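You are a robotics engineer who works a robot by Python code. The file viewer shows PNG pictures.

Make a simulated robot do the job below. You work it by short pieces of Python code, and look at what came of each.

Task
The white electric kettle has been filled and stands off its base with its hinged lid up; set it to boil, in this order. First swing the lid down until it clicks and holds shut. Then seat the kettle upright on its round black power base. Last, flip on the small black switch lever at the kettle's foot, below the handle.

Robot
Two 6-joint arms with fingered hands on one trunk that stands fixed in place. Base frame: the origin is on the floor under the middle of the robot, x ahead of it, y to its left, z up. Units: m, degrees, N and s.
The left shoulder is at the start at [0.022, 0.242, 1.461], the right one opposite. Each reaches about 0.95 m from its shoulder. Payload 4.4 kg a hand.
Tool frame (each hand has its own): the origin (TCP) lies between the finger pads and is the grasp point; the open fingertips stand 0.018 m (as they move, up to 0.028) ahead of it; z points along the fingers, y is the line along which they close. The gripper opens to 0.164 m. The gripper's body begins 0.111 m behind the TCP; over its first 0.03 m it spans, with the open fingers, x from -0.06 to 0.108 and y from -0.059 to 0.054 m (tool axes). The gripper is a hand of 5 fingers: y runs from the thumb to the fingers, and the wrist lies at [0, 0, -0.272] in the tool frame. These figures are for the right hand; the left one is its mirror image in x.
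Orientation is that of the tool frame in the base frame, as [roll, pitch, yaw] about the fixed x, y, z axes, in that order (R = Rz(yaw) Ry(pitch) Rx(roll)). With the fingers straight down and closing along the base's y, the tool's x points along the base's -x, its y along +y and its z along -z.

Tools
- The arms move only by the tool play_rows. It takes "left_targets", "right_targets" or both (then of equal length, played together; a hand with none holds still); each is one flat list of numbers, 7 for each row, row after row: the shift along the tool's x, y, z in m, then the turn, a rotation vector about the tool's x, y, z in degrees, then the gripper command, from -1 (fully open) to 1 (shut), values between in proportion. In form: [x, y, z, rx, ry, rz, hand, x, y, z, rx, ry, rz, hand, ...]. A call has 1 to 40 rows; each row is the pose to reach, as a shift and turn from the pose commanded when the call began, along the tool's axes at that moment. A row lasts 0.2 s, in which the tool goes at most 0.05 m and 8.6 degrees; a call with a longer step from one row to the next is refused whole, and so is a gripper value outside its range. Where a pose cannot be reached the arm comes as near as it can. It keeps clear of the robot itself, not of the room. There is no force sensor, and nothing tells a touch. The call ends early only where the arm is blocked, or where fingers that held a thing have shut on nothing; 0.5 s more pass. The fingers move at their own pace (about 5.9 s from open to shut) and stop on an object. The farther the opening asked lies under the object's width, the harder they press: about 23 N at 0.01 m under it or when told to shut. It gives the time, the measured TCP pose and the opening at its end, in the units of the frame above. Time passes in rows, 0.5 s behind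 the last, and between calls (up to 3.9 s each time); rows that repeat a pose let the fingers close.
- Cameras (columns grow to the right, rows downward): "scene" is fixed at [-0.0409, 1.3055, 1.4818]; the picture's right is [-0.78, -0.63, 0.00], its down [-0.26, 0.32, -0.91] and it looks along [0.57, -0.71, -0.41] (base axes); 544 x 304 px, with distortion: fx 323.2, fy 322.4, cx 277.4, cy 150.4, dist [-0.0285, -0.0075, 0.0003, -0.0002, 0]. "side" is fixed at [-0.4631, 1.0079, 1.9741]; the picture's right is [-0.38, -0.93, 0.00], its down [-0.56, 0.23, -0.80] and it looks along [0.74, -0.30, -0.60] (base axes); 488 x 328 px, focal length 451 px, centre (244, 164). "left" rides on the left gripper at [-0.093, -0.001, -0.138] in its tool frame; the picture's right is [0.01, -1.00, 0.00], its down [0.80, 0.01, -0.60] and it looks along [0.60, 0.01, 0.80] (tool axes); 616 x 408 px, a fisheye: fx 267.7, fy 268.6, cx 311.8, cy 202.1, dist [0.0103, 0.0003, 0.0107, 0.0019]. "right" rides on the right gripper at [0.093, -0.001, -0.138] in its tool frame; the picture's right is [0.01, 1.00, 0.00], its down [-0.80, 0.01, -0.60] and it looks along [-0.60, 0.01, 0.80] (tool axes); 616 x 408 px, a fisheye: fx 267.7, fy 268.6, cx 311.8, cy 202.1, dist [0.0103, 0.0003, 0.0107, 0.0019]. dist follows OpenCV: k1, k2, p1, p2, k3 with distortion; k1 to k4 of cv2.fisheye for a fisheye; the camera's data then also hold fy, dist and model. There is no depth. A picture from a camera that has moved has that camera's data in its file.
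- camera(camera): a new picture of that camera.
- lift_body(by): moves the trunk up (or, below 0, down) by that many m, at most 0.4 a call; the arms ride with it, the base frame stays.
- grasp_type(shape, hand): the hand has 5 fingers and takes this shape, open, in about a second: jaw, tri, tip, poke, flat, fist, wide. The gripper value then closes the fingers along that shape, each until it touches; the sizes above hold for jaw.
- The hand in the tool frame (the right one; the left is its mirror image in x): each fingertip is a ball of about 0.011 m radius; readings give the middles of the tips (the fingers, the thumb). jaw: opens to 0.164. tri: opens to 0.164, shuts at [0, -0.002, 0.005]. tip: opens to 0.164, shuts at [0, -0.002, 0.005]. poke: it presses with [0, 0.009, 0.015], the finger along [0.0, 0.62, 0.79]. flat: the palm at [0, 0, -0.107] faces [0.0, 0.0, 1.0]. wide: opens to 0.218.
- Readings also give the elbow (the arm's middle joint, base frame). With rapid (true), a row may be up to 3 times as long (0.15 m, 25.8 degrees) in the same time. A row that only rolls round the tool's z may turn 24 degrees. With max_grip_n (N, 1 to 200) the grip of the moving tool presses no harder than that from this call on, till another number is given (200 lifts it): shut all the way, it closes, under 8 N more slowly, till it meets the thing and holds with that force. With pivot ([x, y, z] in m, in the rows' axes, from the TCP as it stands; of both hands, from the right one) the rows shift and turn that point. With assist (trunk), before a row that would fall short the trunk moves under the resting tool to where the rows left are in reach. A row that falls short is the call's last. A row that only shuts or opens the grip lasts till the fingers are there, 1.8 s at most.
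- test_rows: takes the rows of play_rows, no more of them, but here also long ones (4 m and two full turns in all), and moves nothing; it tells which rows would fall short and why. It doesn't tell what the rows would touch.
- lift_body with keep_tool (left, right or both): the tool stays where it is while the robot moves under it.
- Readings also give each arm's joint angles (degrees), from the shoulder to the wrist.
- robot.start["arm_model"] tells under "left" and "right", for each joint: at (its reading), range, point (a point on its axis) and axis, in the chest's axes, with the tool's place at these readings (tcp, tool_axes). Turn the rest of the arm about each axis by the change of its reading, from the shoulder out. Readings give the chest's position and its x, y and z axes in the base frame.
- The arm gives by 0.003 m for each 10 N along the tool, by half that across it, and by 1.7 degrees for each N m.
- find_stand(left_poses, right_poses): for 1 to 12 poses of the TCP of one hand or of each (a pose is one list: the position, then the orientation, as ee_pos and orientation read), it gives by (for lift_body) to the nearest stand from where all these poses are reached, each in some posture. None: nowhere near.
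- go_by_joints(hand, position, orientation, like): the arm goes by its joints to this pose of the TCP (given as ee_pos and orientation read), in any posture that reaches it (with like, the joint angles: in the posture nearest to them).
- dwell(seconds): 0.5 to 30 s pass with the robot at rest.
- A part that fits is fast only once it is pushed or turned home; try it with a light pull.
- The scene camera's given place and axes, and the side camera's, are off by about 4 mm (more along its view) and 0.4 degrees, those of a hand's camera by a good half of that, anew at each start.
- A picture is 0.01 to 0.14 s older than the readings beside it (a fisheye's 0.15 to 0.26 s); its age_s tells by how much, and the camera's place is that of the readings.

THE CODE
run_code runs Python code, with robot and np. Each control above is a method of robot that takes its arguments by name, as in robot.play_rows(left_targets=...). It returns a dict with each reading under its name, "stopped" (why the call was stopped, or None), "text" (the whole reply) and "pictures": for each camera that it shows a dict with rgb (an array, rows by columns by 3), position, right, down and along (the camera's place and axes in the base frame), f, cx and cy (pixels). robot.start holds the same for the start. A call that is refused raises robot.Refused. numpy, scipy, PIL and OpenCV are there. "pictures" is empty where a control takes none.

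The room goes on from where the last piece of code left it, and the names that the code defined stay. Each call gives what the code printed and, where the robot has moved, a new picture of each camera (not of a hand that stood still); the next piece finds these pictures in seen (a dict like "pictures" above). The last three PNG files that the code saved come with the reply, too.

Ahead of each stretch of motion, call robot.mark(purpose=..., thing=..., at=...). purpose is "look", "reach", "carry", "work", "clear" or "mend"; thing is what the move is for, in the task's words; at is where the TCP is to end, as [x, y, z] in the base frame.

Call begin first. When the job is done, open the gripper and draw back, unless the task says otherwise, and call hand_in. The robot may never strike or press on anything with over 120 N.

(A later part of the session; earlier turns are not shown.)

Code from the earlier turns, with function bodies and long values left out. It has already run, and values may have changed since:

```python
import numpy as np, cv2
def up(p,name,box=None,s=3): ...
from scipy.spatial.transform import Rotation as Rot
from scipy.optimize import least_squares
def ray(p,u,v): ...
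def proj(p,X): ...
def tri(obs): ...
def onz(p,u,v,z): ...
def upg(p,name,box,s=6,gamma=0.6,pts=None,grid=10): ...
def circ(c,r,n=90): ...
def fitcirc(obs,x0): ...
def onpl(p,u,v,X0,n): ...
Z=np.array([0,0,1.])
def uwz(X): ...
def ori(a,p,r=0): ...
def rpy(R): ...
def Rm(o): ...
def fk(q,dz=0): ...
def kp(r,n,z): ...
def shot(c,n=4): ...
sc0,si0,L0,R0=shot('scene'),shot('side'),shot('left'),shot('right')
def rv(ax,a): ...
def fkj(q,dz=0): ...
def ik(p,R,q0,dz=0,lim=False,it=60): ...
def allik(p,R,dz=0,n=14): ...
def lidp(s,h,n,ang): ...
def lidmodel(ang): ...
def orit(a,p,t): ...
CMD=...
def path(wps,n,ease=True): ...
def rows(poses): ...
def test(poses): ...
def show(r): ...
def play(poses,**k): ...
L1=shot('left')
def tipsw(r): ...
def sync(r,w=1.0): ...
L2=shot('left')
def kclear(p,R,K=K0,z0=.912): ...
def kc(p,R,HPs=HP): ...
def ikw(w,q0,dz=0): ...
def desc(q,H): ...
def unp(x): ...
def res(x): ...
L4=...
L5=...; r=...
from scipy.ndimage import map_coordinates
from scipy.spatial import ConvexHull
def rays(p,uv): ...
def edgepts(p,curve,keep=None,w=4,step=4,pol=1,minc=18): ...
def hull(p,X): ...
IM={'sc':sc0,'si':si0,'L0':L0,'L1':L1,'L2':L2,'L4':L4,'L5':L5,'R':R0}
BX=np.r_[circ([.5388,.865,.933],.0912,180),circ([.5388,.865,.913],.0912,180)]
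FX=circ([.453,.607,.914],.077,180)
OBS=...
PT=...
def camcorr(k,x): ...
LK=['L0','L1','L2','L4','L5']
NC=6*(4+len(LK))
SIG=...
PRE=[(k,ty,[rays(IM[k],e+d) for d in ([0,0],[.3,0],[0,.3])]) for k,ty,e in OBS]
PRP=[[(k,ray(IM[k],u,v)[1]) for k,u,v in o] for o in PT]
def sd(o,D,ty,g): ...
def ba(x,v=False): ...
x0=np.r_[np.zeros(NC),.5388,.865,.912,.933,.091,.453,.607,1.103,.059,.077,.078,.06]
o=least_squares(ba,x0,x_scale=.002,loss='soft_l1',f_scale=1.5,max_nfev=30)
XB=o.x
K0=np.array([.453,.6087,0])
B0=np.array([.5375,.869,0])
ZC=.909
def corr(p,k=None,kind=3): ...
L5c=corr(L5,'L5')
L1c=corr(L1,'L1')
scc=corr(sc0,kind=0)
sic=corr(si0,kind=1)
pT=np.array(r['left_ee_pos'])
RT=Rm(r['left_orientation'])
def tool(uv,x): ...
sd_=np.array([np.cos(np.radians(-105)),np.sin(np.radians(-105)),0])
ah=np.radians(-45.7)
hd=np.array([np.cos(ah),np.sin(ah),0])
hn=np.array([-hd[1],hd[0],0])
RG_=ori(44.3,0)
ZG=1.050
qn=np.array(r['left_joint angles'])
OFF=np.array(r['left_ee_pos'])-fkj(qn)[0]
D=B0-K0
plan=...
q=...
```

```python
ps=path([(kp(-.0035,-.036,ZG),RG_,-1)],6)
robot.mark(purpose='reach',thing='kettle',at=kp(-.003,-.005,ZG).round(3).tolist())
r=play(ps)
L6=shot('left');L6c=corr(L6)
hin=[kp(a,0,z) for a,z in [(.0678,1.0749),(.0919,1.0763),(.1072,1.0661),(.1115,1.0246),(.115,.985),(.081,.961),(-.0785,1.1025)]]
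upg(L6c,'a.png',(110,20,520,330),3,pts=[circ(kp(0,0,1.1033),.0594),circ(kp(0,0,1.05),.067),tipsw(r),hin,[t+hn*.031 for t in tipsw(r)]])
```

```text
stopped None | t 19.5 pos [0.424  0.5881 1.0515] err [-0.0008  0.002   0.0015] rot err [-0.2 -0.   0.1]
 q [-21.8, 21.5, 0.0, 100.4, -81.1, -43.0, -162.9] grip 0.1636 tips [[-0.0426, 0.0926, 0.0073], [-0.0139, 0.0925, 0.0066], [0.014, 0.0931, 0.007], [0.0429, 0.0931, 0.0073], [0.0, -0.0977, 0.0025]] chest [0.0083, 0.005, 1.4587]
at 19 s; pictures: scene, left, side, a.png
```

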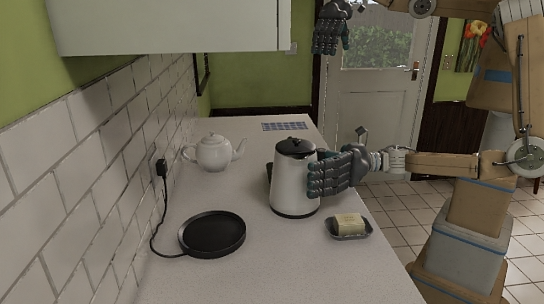

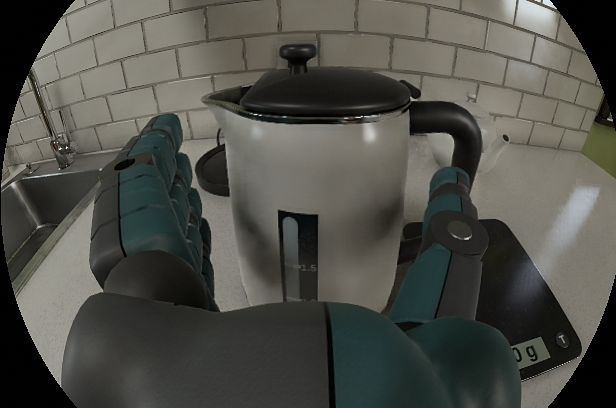

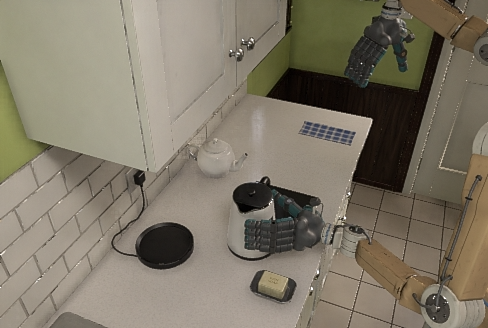

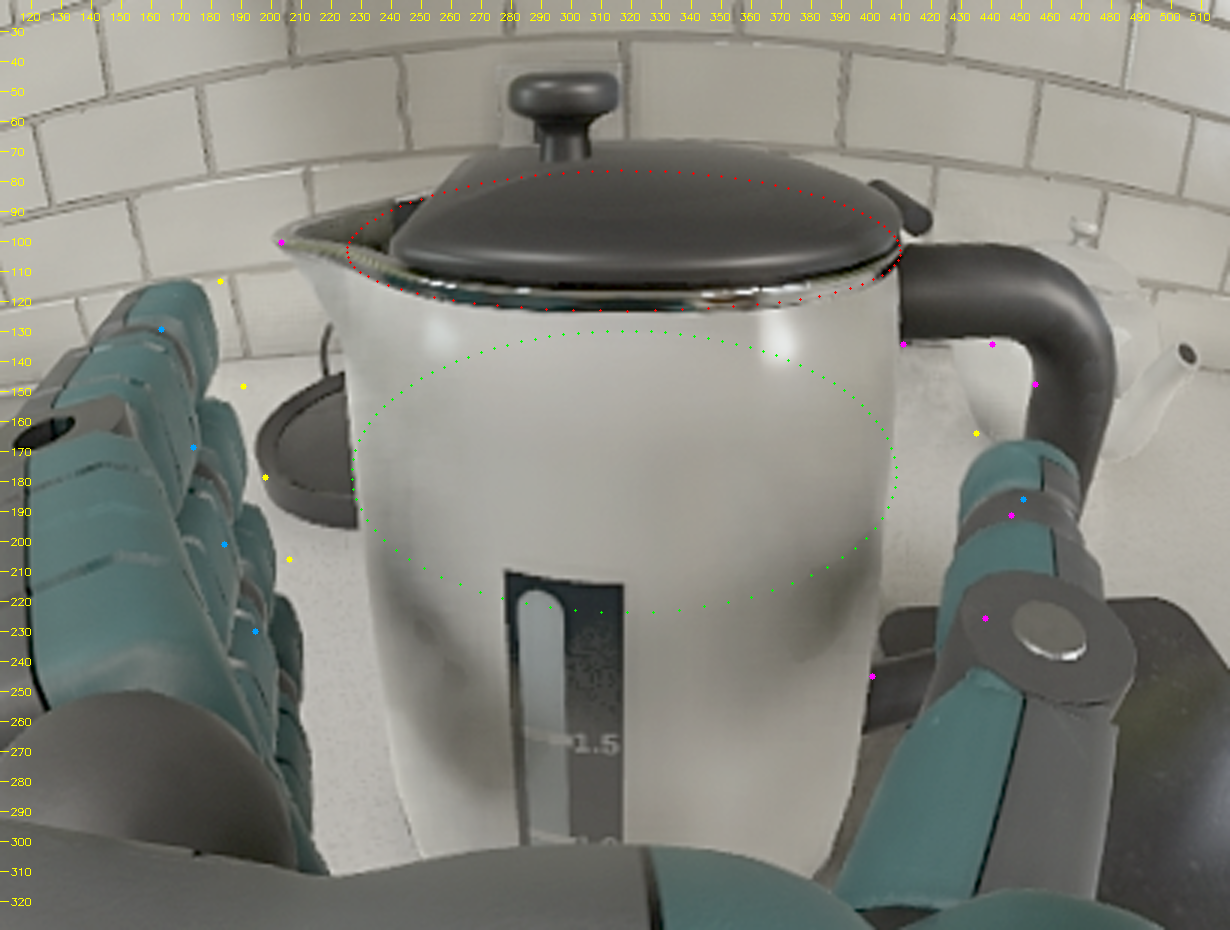

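```python
ps=[(kp(-.0045,-.029,ZG),RG_,-1),(kp(-.0045,-.019,ZG),RG_,-1),(kp(-.004,-.010,ZG),RG_,-1),(kp(-.0025,-.006,ZG),RG_,1),(kp(-.001,-.006,ZG),RG_,1),(kp(-.0005,-.006,ZG),RG_,1)]
ps+=[ps[-1]]*3
robot.mark(purpose='reach',thing='kettle',at=ps[-1][0].round(3).tolist())
r=play(ps)
L7=shot('left');L7c=corr(L7);sc7=shot('scene');si7=shot('side');r7=r
upg(L7c,'a.png',(110,20,530,330),3,pts=[circ(kp(0,0,1.1033),.0594),circ(kp(0,0,1.05),.067),tipsw(r),hin])
upg(corr(sc7,kind=0),'b.png',(255,115,385,230),8,pts=[circ(kp(0,0,1.1033),.0594),circ(kp(0,0,.91),.0775),tipsw(r)])
upg(corr(si7,kind=1),'c.png',(210,165,330,275),8,pts=[circ(kp(0,0,1.1033),.0594),circ(kp(0,0,.91),.0775),tipsw(r)])
```

```text
stopped None | t 21.7 pos [0.4476 0.6054 1.0497] err [-0.0008  0.0005 -0.0003] rot err [-0.2 -0.   0.1]
 q [-18.0, 24.0, 0.0, 96.4, -78.8, -42.9, -162.6] grip 0.1334 tips [[-0.0431, 0.0757, 0.0078], [-0.0137, 0.0753, 0.0074], [0.0145, 0.0763, 0.007], [0.0435, 0.076, 0.0072], [-0.0003, -0.0801, 0.0042]] chest [0.0067, 0.0052, 1.4609]
at 22 s; pictures: scene, left, side, a.png, b.png, c.png
```

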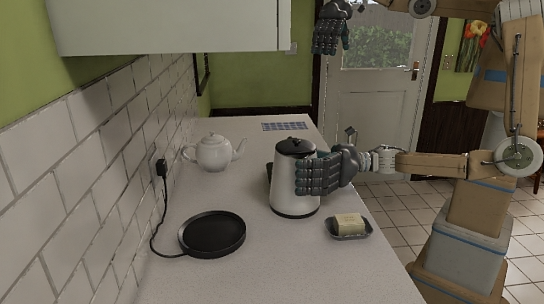

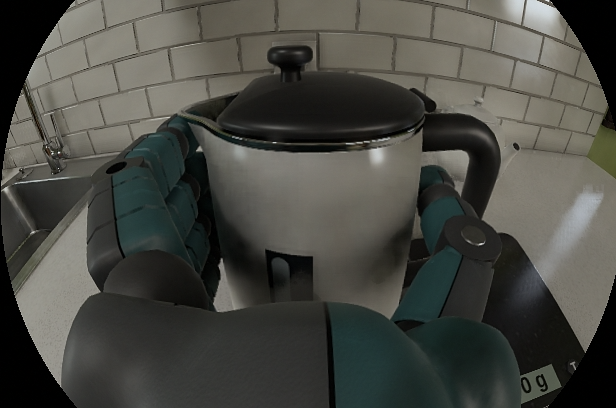

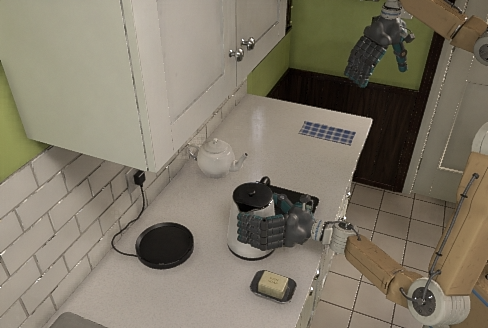

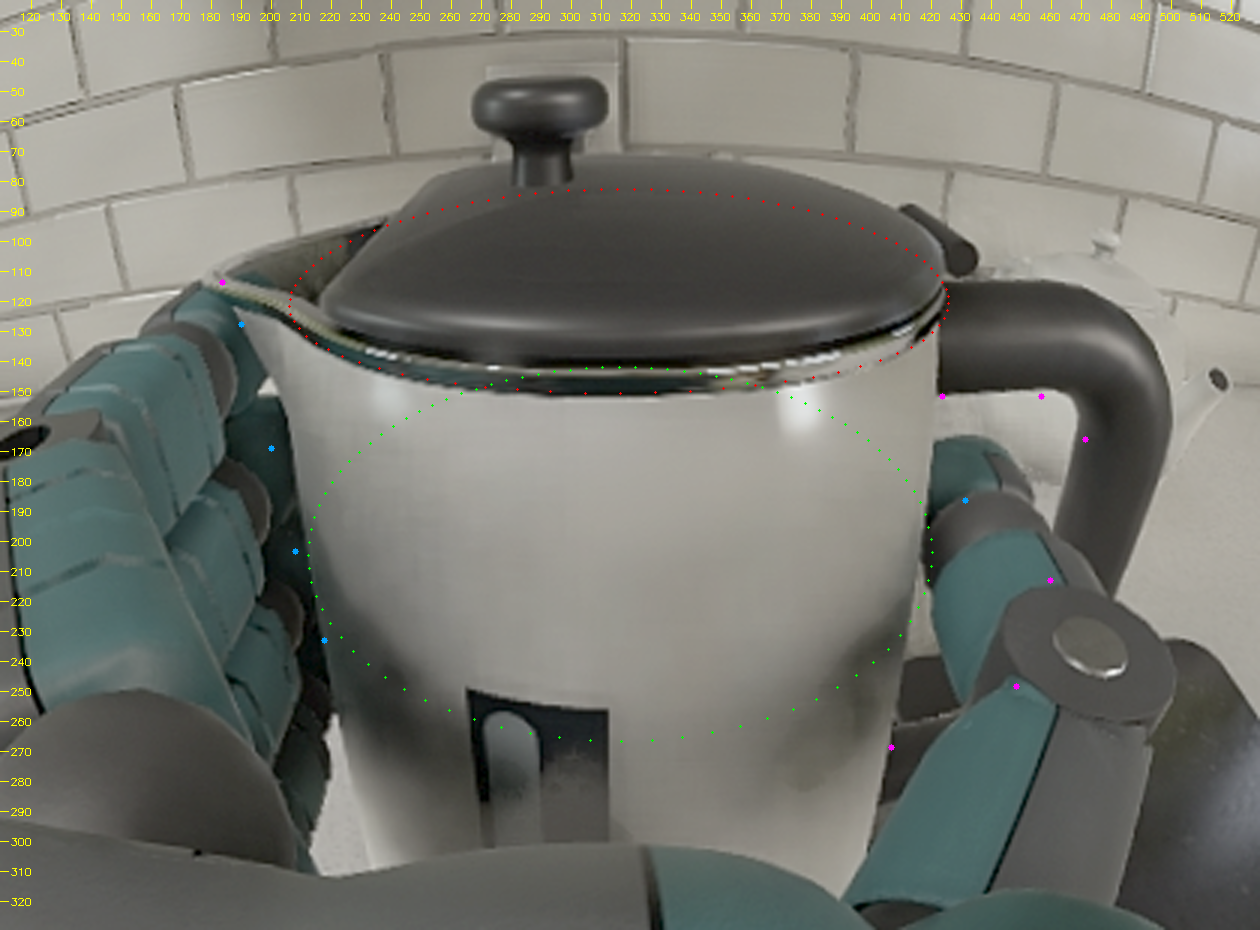

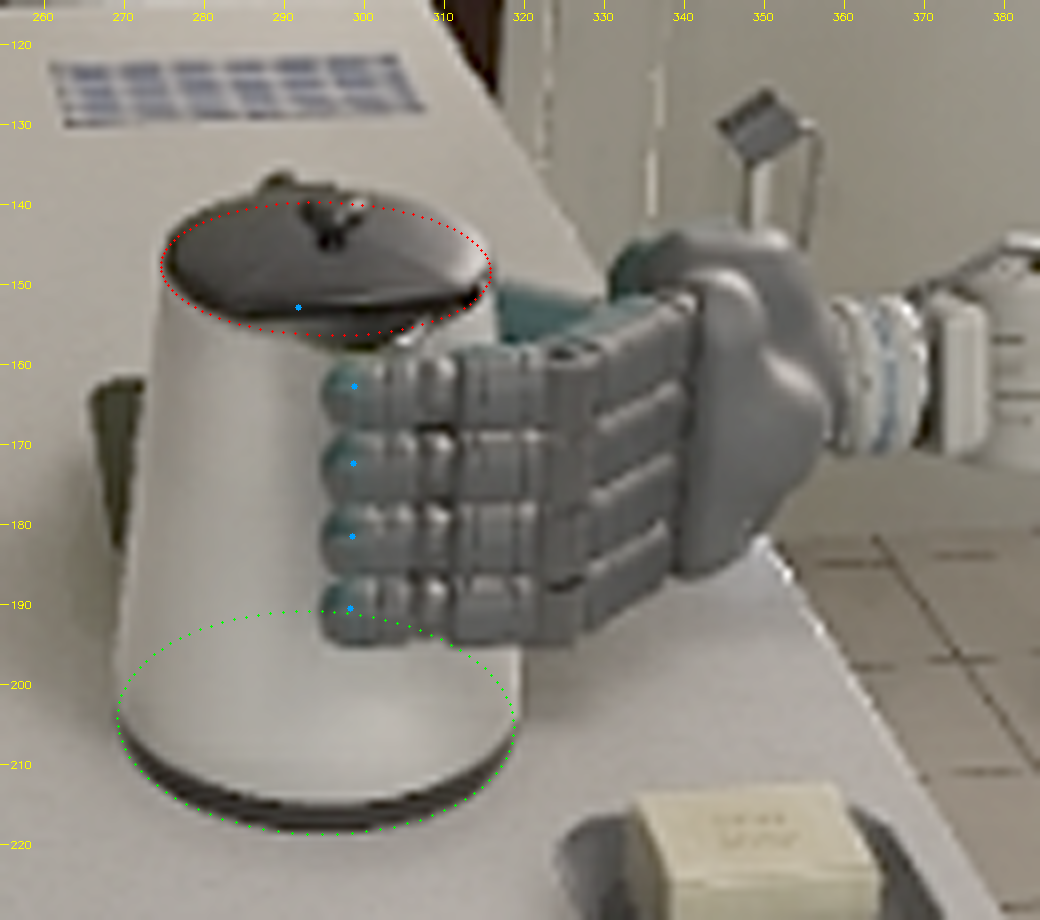

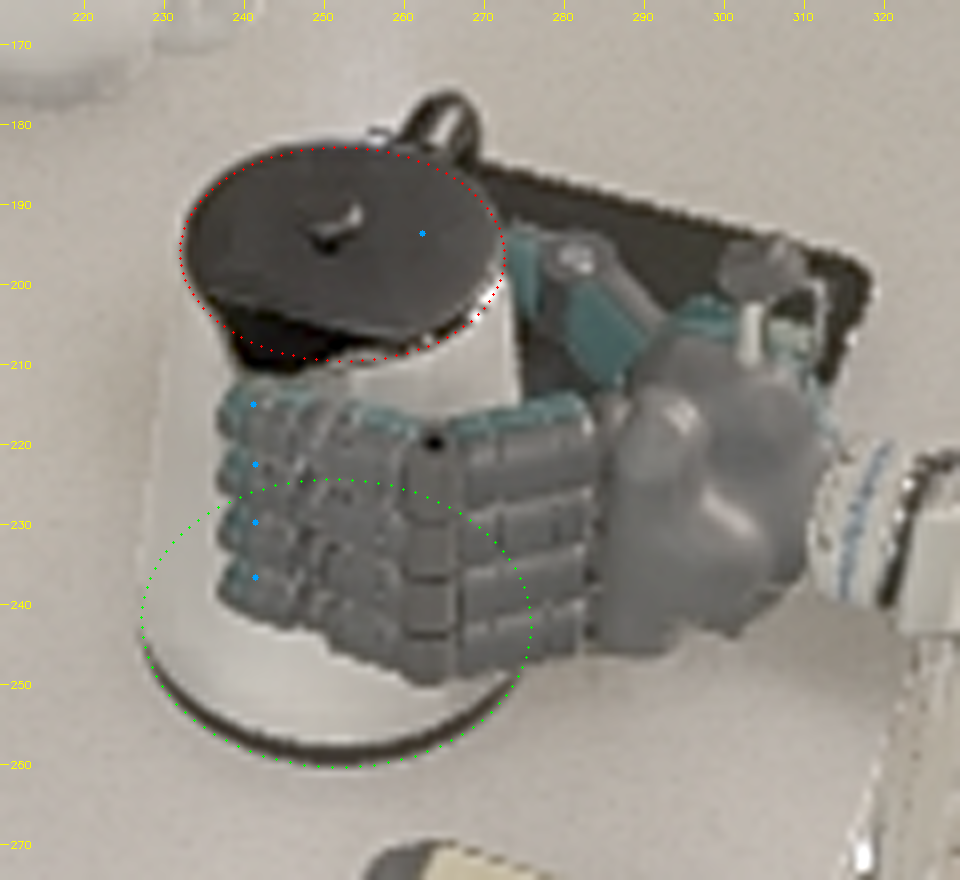

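```python
PG=CMD['p'].copy()
ps=path([(PG+D*.01+Z*.014,RG_,1),(PG+D*.07+Z*.028,RG_,1),(PG+D*.2+Z*.038,RG_,1)],8)
robot.mark(purpose='carry',thing='kettle',at=(PG+D+Z*.013).round(3).tolist())
r=play(ps)
def look(tag,off):
    l=corr(shot('left'));a=corr(shot('scene'),kind=0);b=corr(shot('side'),kind=1)
    M=[circ(kp(0,0,1.1033)+off,.0594),circ(kp(0,0,.91)+off,.0775),tipsw(r),circ(B0+Z*.929,.0906)]
    upg(l,'a.png',(110,20,530,330),3,pts=M+[[h+off for h in hin]])
    for p,n in [(a,'b.png'),(b,'c.png')]:
        c=proj(p,kp(0,0,1.0)+off)[0].astype(int);upg(p,n,(c[0]-55,c[1]-65,c[0]+75,min(c[1]+65,p['rgb'].shape[0])),8,pts=M)
    return l,a,b
L8,sc8,si8=look(8,np.array(r['left_ee_pos'])-np.array(r7['left_ee_pos']))
```

```text
stopped None | t 23.8 pos [0.4664 0.6575 1.0867] err [ 0.0011  0.0006 -0.0013] rot err [0.  0.3 0.1]
 q [-16.5, 34.3, 0.0, 97.2, -66.5, -44.4, -165.8] grip 0.1295 tips [[-0.0424, 0.0736, 0.006], [-0.0133, 0.0737, 0.0056], [0.0137, 0.0746, 0.0058], [0.0435, 0.0731, 0.0057], [-0.0003, -0.0801, 0.0042]] chest [0.0099, 0.009, 1.4602]
at 24 s; pictures: scene, left, side, a.png, b.png, c.png
```

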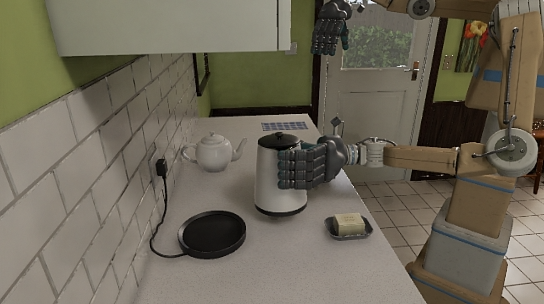

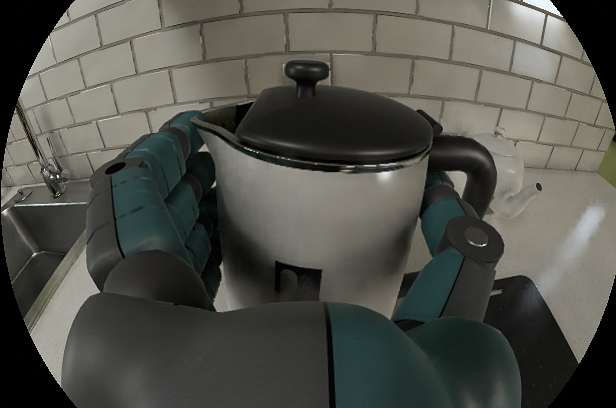

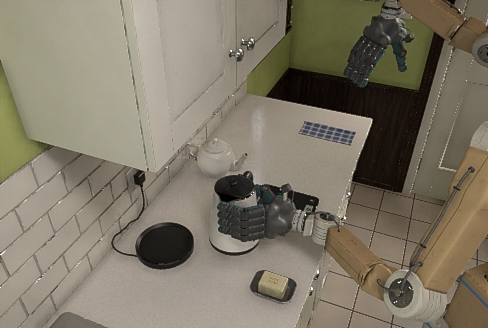

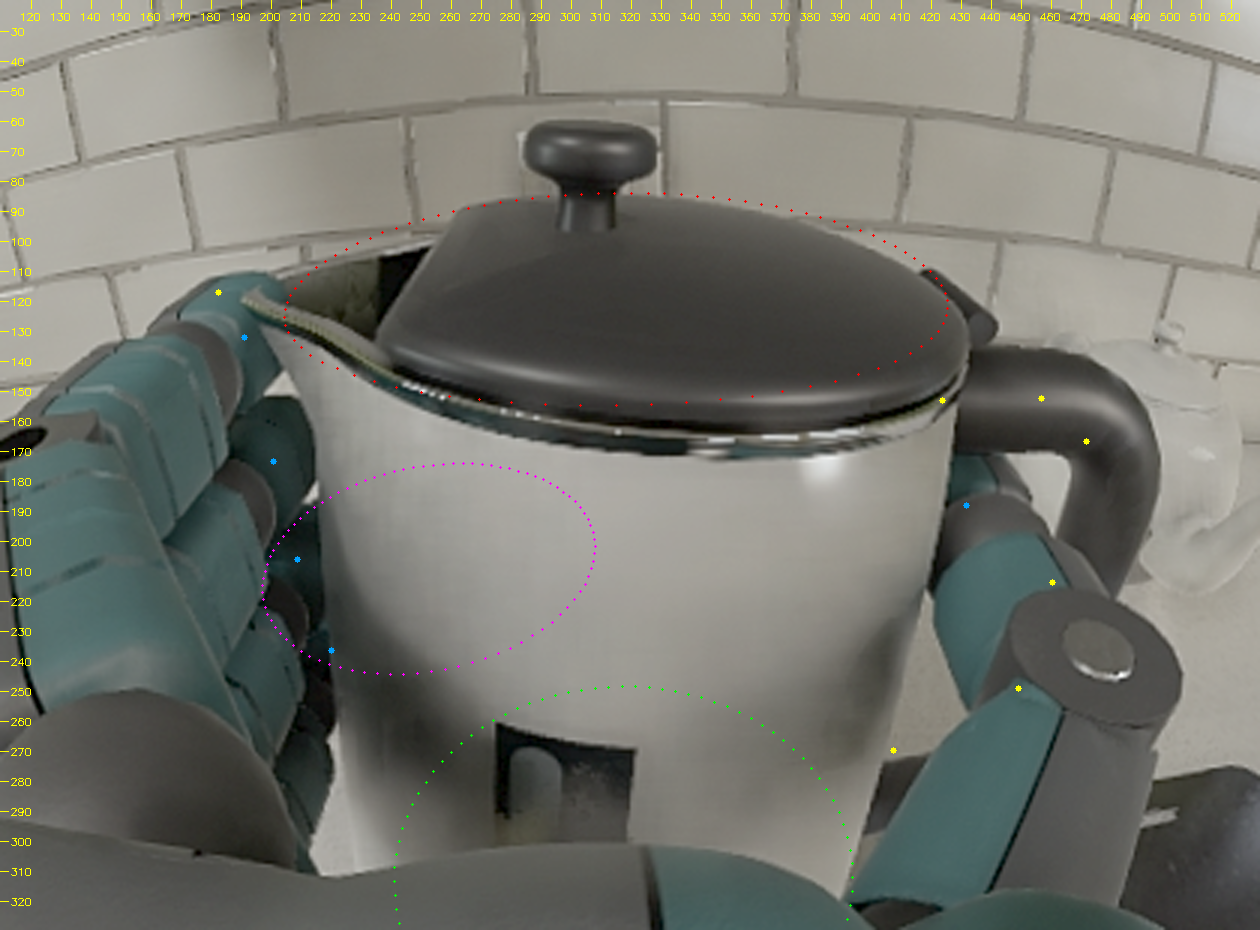

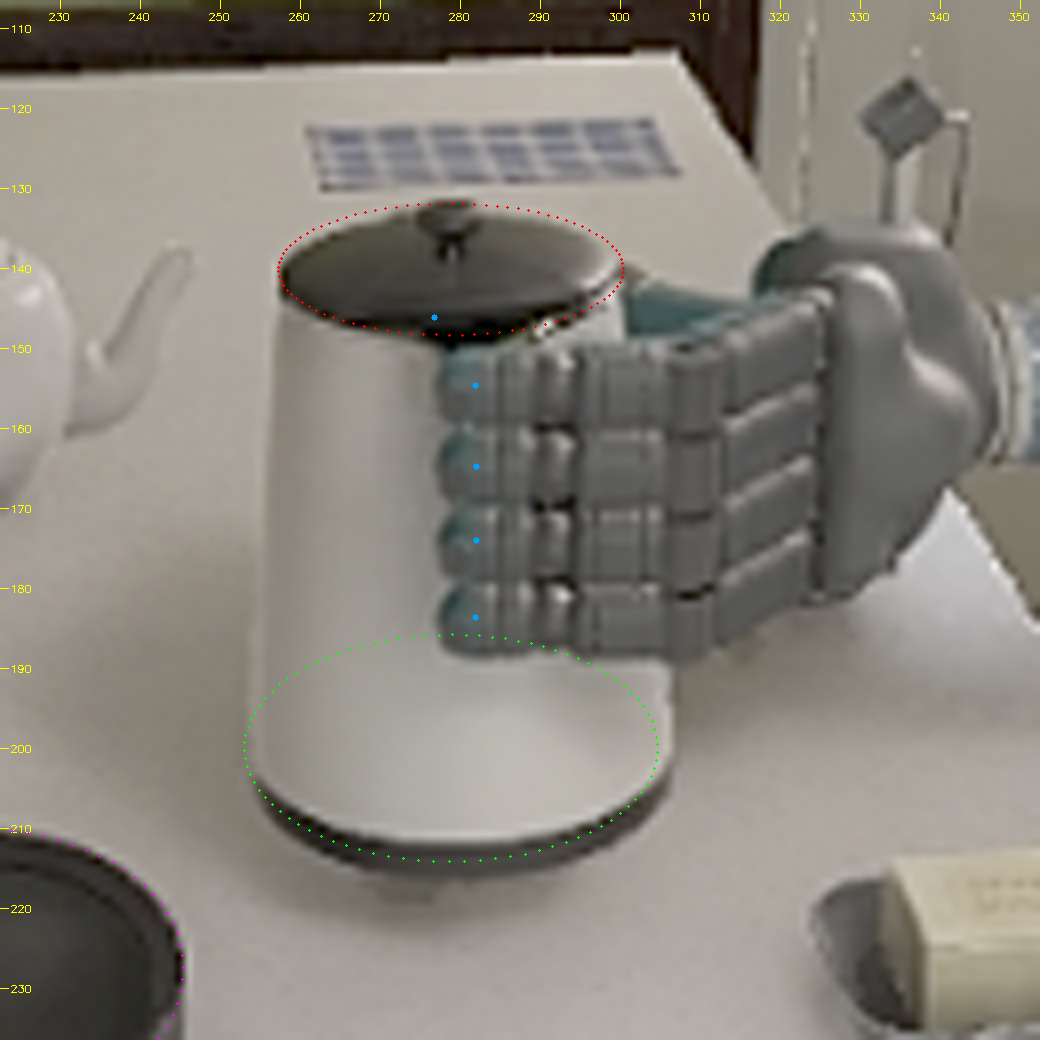

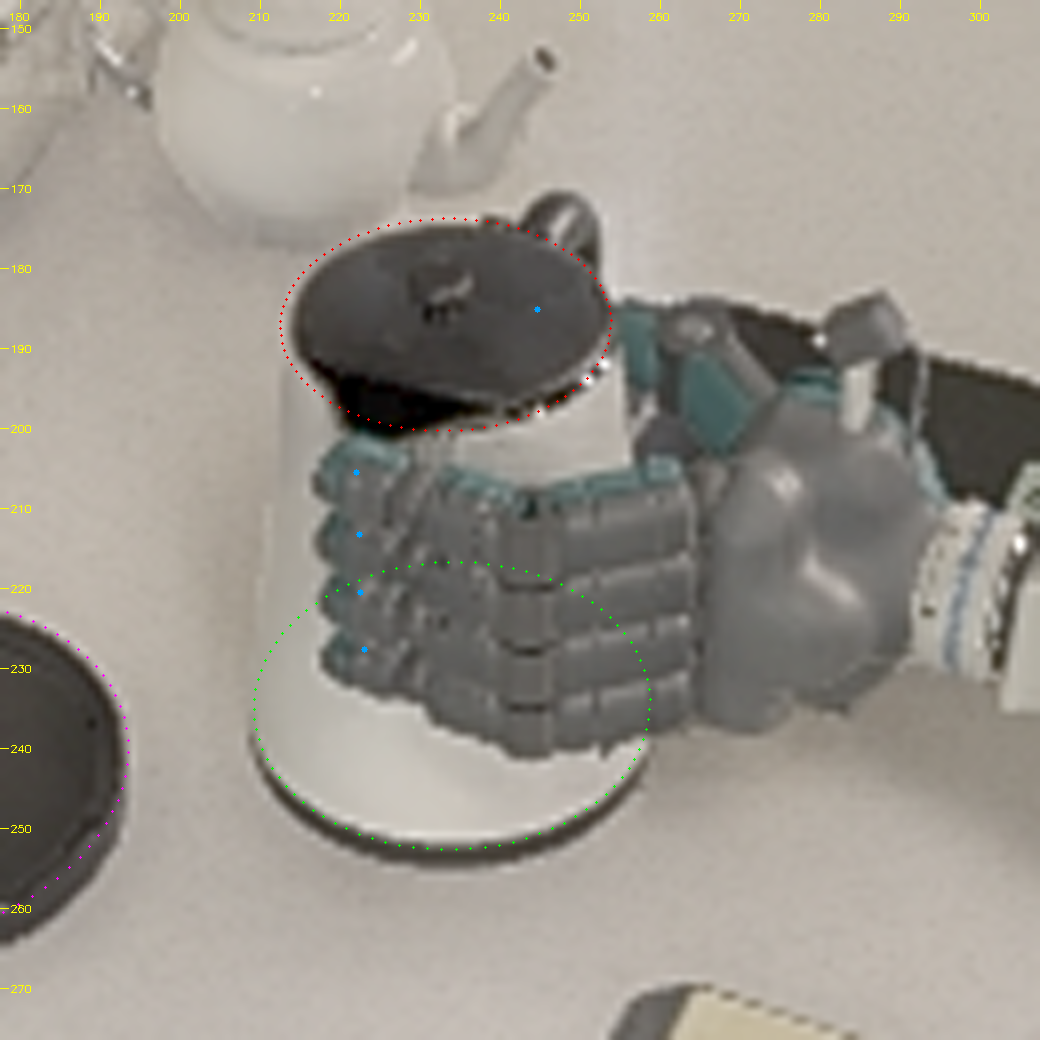

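```python
F={'spout':[(235.5,68),(200.5,99),(177,113)],'knob':[(304,36),(297.7,52),(289.7,55.5)],'hinge':[(384.5,62.3),(415.7,93),(429.7,105.7)],'gl':[(294.3,134.5),(278,209.7),(265.3,249.3)],'gr':[(321,135.3),(317.7,215),(312.7,256.3)]}
KF0=kp(0,0,ZC);FP={}
for k,v in F.items():
    X,e=tri([(L5c,*v[0]),(L6c,*v[1]),(L7c,*v[2])]);print(k,np.round([(X-K0)@hd,(X-K0)@hn,X[2]],4),e)
# anchor the model points on the rays of the picture taken at the grasp
for k,n in [('spout',0),('knob',0),('hinge',-.014)]: FP[k]=onpl(L7c,*F[k][2],K0+hn*n,hn)-KF0
for k,X in [('gl',[.3936,.5817,1.0522]),('gr',[.4063,.5636,1.0521])]:
    o,d=ray(L7c,*F[k][2]);FP[k]=o+d*((np.array(X)-o)@d)-KF0
print({k:np.round([v@hd,v@hn,v[2]+ZC],4) for k,v in FP.items()})
FOOT=circ([0,0,.001],.0775,720)
def dist2curve(q,pts):
    o=[]
    for a in pts:
        i=np.linalg.norm(q-a,axis=1).argmin();t=q[(i+1)%len(q)]-q[i-1];n=np.array([t[1],-t[0]])/np.linalg.norm(t);o.append((a-q[i])@n)
    return np.array(o)
def kpose(l,uvs,cams,guess):
    E=[]
    for p in cams:
        q=proj(p,FOOT+guess);vm=q[:,1].max();E.append(edgepts(p,hull(p,FOOT+guess),lambda u,v:v>vm-9,w=4,step=3))
    def res(x):
        R=Rot.from_rotvec(x[3:6]).as_matrix();o=[x[6:]/.0015]
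        o+=[(proj(l,x[:3]+x[6:]+R@FP[k])[0]-uv)/1.5 for k,uv in uvs.items()]
        o+=[dist2curve(proj(p,x[:3]+FOOT@R.T),e)/.4 for p,e in zip(cams,E)]
        return np.concatenate(o)
    s=least_squares(res,np.r_[guess,np.zeros(6)],x_scale=.002,loss='soft_l1')
    x=s.x;print('foot centre',x[:3].round(4),'rot about hd,hn,z',np.degrees([x[3:6]@hd,x[3:6]@hn,x[5]]).round(1),'camoff',x[6:].round(4),'n',[len(e) for e in E],'res',np.abs(s.fun).max().round(1),np.abs(s.fun).mean().round(2))
    return x[:3],Rot.from_rotvec(x[3:6]).as_matrix()
kpose(L7c,{k:v[2] for k,v in F.items()},[corr(sc7,kind=0),corr(si7,kind=1)],KF0)
Kp,KR=kpose(L8,{'spout':(190.3,119.3),'knob':(306.3,70.5),'hinge':(437.3,128),'gl':(275,260.3),'gr':(321.7,269.5)},[sc8,si8],KF0+D*.2+Z*.032-hd*.005)
print('expected',KF0+D*.2+Z*.038)
```

```text
spout [-0.0773 -0.0084  1.1049] [0.0018, 0.0008, 0.0013]
knob [-0.0119 -0.0062  1.1303] [0.0015, 0.0006, 0.0011]
hinge [0.0698 0.008  1.1033] [0.0004, 0.0007, 0.0003]
gl [-0.0233 -0.0578  1.0516] [0.0014, 0.0007, 0.0015]
gr [-9.0000e-04 -6.1800e-02  1.0513e+00] [0.001, 0.0004, 0.0011]
{'spout': array([-0.0831, -0.    ,  1.1034]), 'knob': array([-0.0133, -0.    ,  1.1305]), 'hinge': array([ 0.0597, -0.014 ,  1.109 ]), 'gl': array([-0.0242, -0.0601,  1.0539]), 'gr': array([-0.0021, -0.0636,  1.0532])}
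foot centre [0.4529 0.6087 0.909 ] rot about hd,hn,z [0. 0. 0.] camoff [ 0.      0.0001 -0.    ] n [17, 16] res 0.6 0.15
foot centre [0.4648 0.6628 0.9373] rot about hd,hn,z [-1.3  3.7 -0.3] camoff [ 0.0013 -0.0005  0.0004] n [15, 16] res 0.9 0.3
expected [0.4699  0.66076 0.947  ]
at 24 s; pictures: none, as the robot has not moved
```

```python
def kplace(target,frac=1.0,g=1):
    Rc=Rot.from_rotvec(-frac*Rot.from_matrix(KR).as_rotvec()*np.array([1,1,0])).as_matrix()
    return (target+Rc@(CMD['p']-Kp),Rc@CMD['R'],g)
def at(f,z): X=Kp+(B0-Kp)*f;X[2]=z;return X
ps=path([kplace(at(.15,.947),.4),kplace(at(.5,.952),.9),kplace(at(.88,.948)),kplace(at(1,.939))],14)
t=robot.test_rows(left_targets=rows(ps+[kplace(at(1,.917))]));print(t['text'])
q=np.array(r['left_joint angles'])
for p,R,g in ps[::3]+[kplace(at(1,.917))]:
    q,e=ik(p,R,q);print(q.round(0),round(e,3))
if t['text'].startswith('every'):
    robot.mark(purpose='carry',thing='kettle',at=kplace(at(1,.922))[0].round(3).tolist())
    r=play(ps)
    L9,sc9,si9=look(9,D+Z*.030)
```

```text
every row is in reach
left fingertips at the last pose, as now bent (base frame): [[0.479, 0.926, 1.106], [0.481, 0.925, 1.077], [0.482, 0.924, 1.049], [0.484, 0.924, 1.02], [0.587, 0.813, 1.073]]
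[ -16.   35.    0.   96.  -66.  -44. -165.] 0.0
[ -14.   41.    0.   91.  -64.  -42. -158.] 0.0
[  -9.   45.    0.   80.  -67.  -38. -148.] 0.0
[  -2.   48.    0.   65.  -76.  -31. -135.] 0.0
[   5.   48.    0.   50.  -92.  -27. -119.] 0.0
[  10.   45.    0.   39. -109.  -28. -104.] 0.0
stopped None | t 26.9 pos [0.5299 0.8704 1.0884] err [ 0.0012  0.0027 -0.0011] rot err [-0.   0.1 -0.3]
 q [5.2, 48.0, 0.0, 49.3, -94.8, -27.2, -116.2] grip 0.1294 tips [[-0.0424, 0.0736, 0.006], [-0.0133, 0.0737, 0.0056], [0.0137, 0.0746, 0.0058], [0.0435, 0.0731, 0.0057], [-0.0003, -0.0801, 0.0042]] chest [0.0107, 0.0107, 1.4611]
at 27 s; pictures: scene, left, side, a.png, b.png, c.png
```

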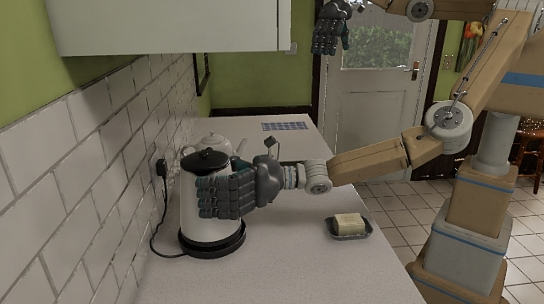

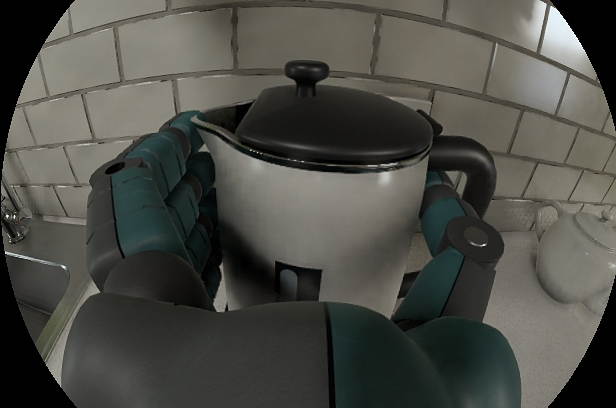

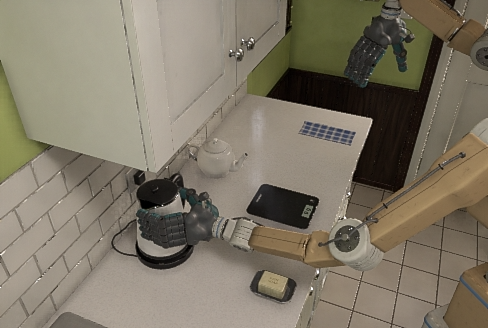

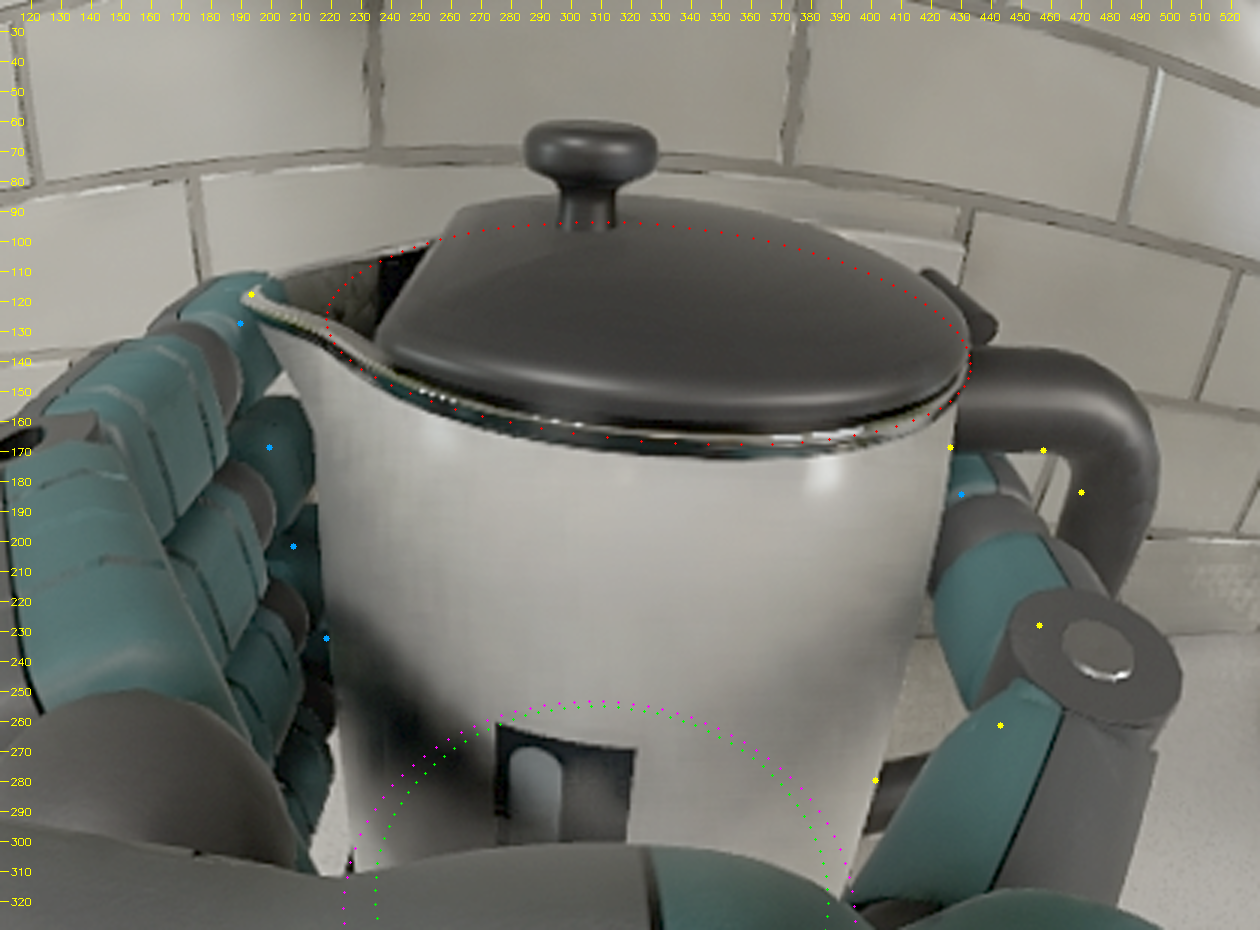

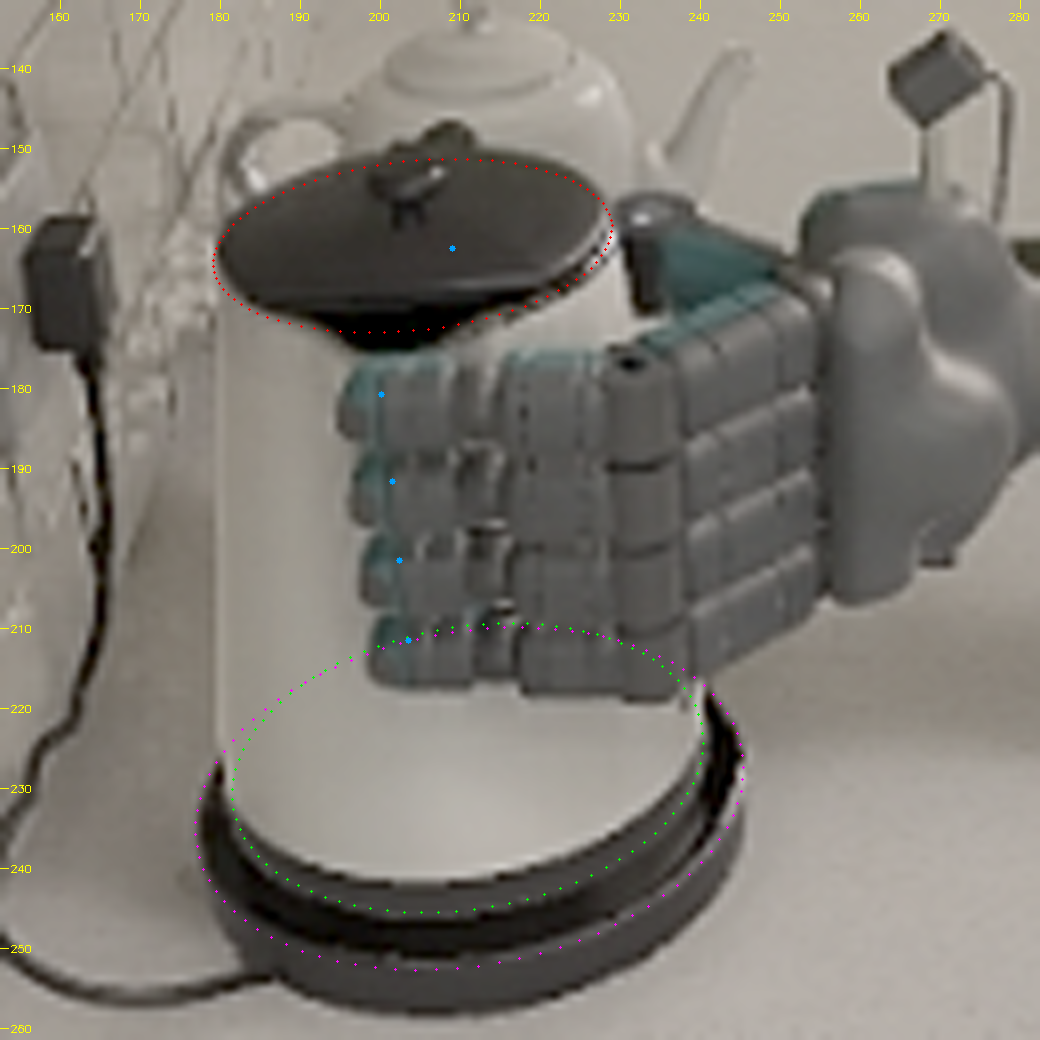

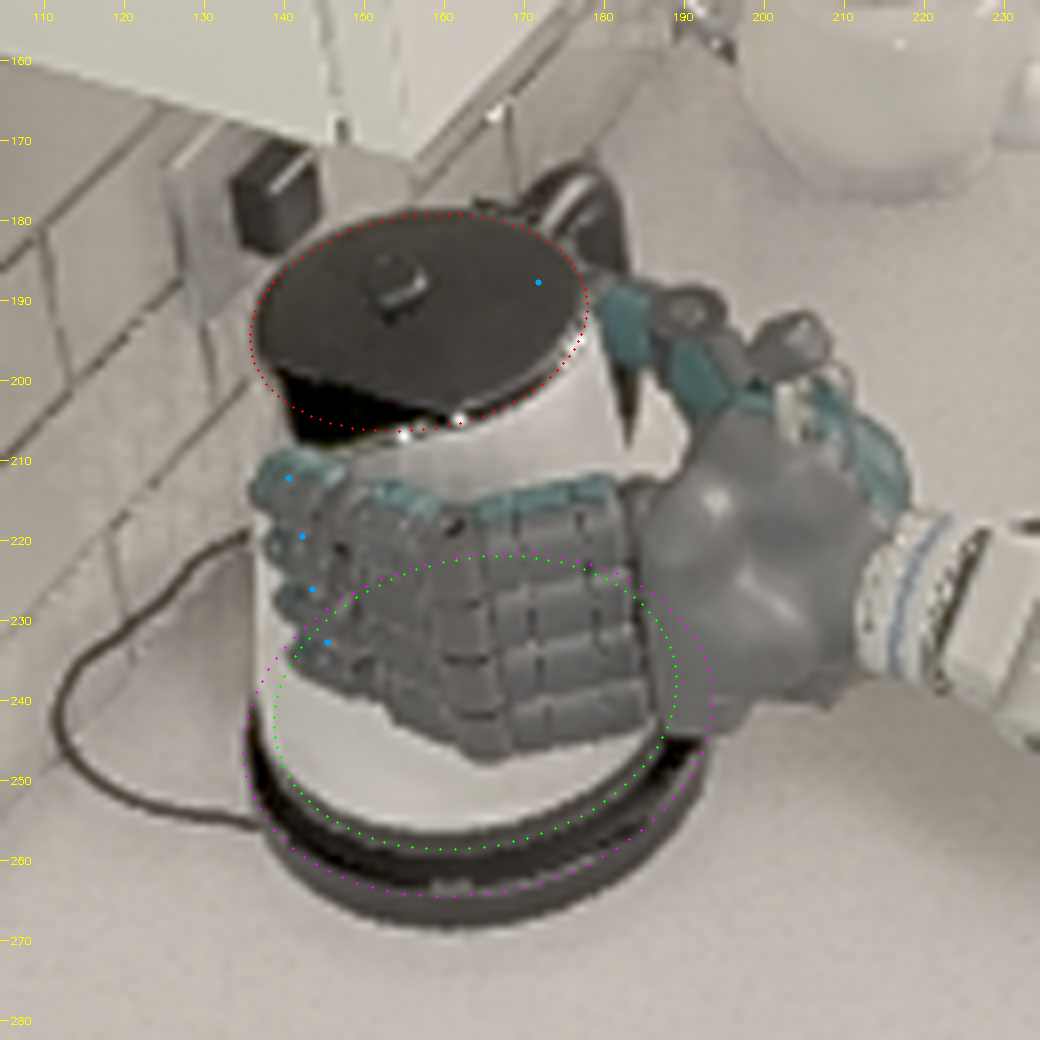

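```python
def band(p,g,keep=None):
    C=circ(g+Z*.012,.0785,360);vm=proj(p,C)[:,1].max()
    return edgepts(p,hull(p,C),keep or (lambda u,v:v>vm-11),w=3,step=2.5,pol=-1,minc=40)
a0=[(scc,band(scc,KF0)),(sic,band(sic,KF0)),(L5c,band(L5c,KF0,lambda u,v:v>232 and u<350))]
s=least_squares(lambda x:np.concatenate([dist2curve(proj(p,circ(KF0+Z*x[0],x[1],720)),e) for p,e in a0]),[.012,.0785],x_scale=.002,loss='soft_l1');BH,BR=s.x;print(s.x,np.abs(s.fun).mean())
UV8={'spout':(190.3,119.3),'knob':(306.3,70.5),'hinge':(437.3,128),'gl':(275,260.3),'gr':(321.7,269.5)}
def kpose2(l,uvs,cams,guess):
    E=[band(p,guess) for p in cams];BC=circ([0,0,BH],BR,720)
    def res(x):
        R=Rot.from_rotvec(x[3:6]).as_matrix();o=[x[6:]/.0015]
        o+=[(proj(l,x[:3]+x[6:]+R@FP[k])[0]-uv)/1.5 for k,uv in uvs.items()]
        o+=[dist2curve(proj(p,x[:3]+BC@R.T),e)/.4 for p,e in zip(cams,E)]
        return np.concatenate(o)
    s=least_squares(res,np.r_[guess,np.zeros(6)],x_scale=.002,loss='soft_l1')
    x=s.x;print('foot centre',x[:3].round(4),'off base r,n',np.round([(x[:3]-B0)@hd,(x[:3]-B0)@hn],4),'rot about hd,hn,z',np.degrees([x[3:6]@hd,x[3:6]@hn,x[5]]).round(1),'camoff',x[6:].round(4),'n',[len(e) for e in E],'res',np.abs(s.fun).max().round(1),np.abs(s.fun).mean().round(2))
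    return x[:3],Rot.from_rotvec(x[3:6]).as_matrix()
Kp,KR=kpose2(L9,UV8,[sc9,si9],B0+Z*.939)
```

```text
[0.01457058 0.07746418] 0.1461548584634899
foot centre [0.535  0.8717 0.939 ] off base r,n [-0.0037  0.0001] rot about hd,hn,z [0.2 1.  0.7] camoff [ 0.0011 -0.0003 -0.0013] n [25, 21] res 2.4 0.41
at 27 s; pictures: none, as the robot has not moved
```

```python
BT=B0-hd*.0007-hn*.0006
ps=path([kplace(BT+Z*.932,.7),kplace(BT+Z*.9185,.7)],6)
robot.mark(purpose='carry',thing='kettle',at=ps[-1][0].round(3).tolist())
r=play(ps)
L10,sc10,si10=look(10,D+Z*.0134)
```

```text
stopped None | t 28.3 pos [0.5306 0.87   1.0745] err [0.0014 0.0034 0.0055] rot err [ 0.4 -0.2 -0.2]
 q [8.6, 46.1, 0.0, 42.3, -105.1, -28.2, -106.9] grip 0.129 tips [[-0.0424, 0.0736, 0.006], [-0.0133, 0.0737, 0.0056], [0.0137, 0.0746, 0.0058], [0.0435, 0.0731, 0.0057], [-0.0003, -0.0801, 0.0042]] chest [0.0081, 0.008, 1.461]
at 28 s; pictures: scene, left, side, a.png, b.png, c.png
```

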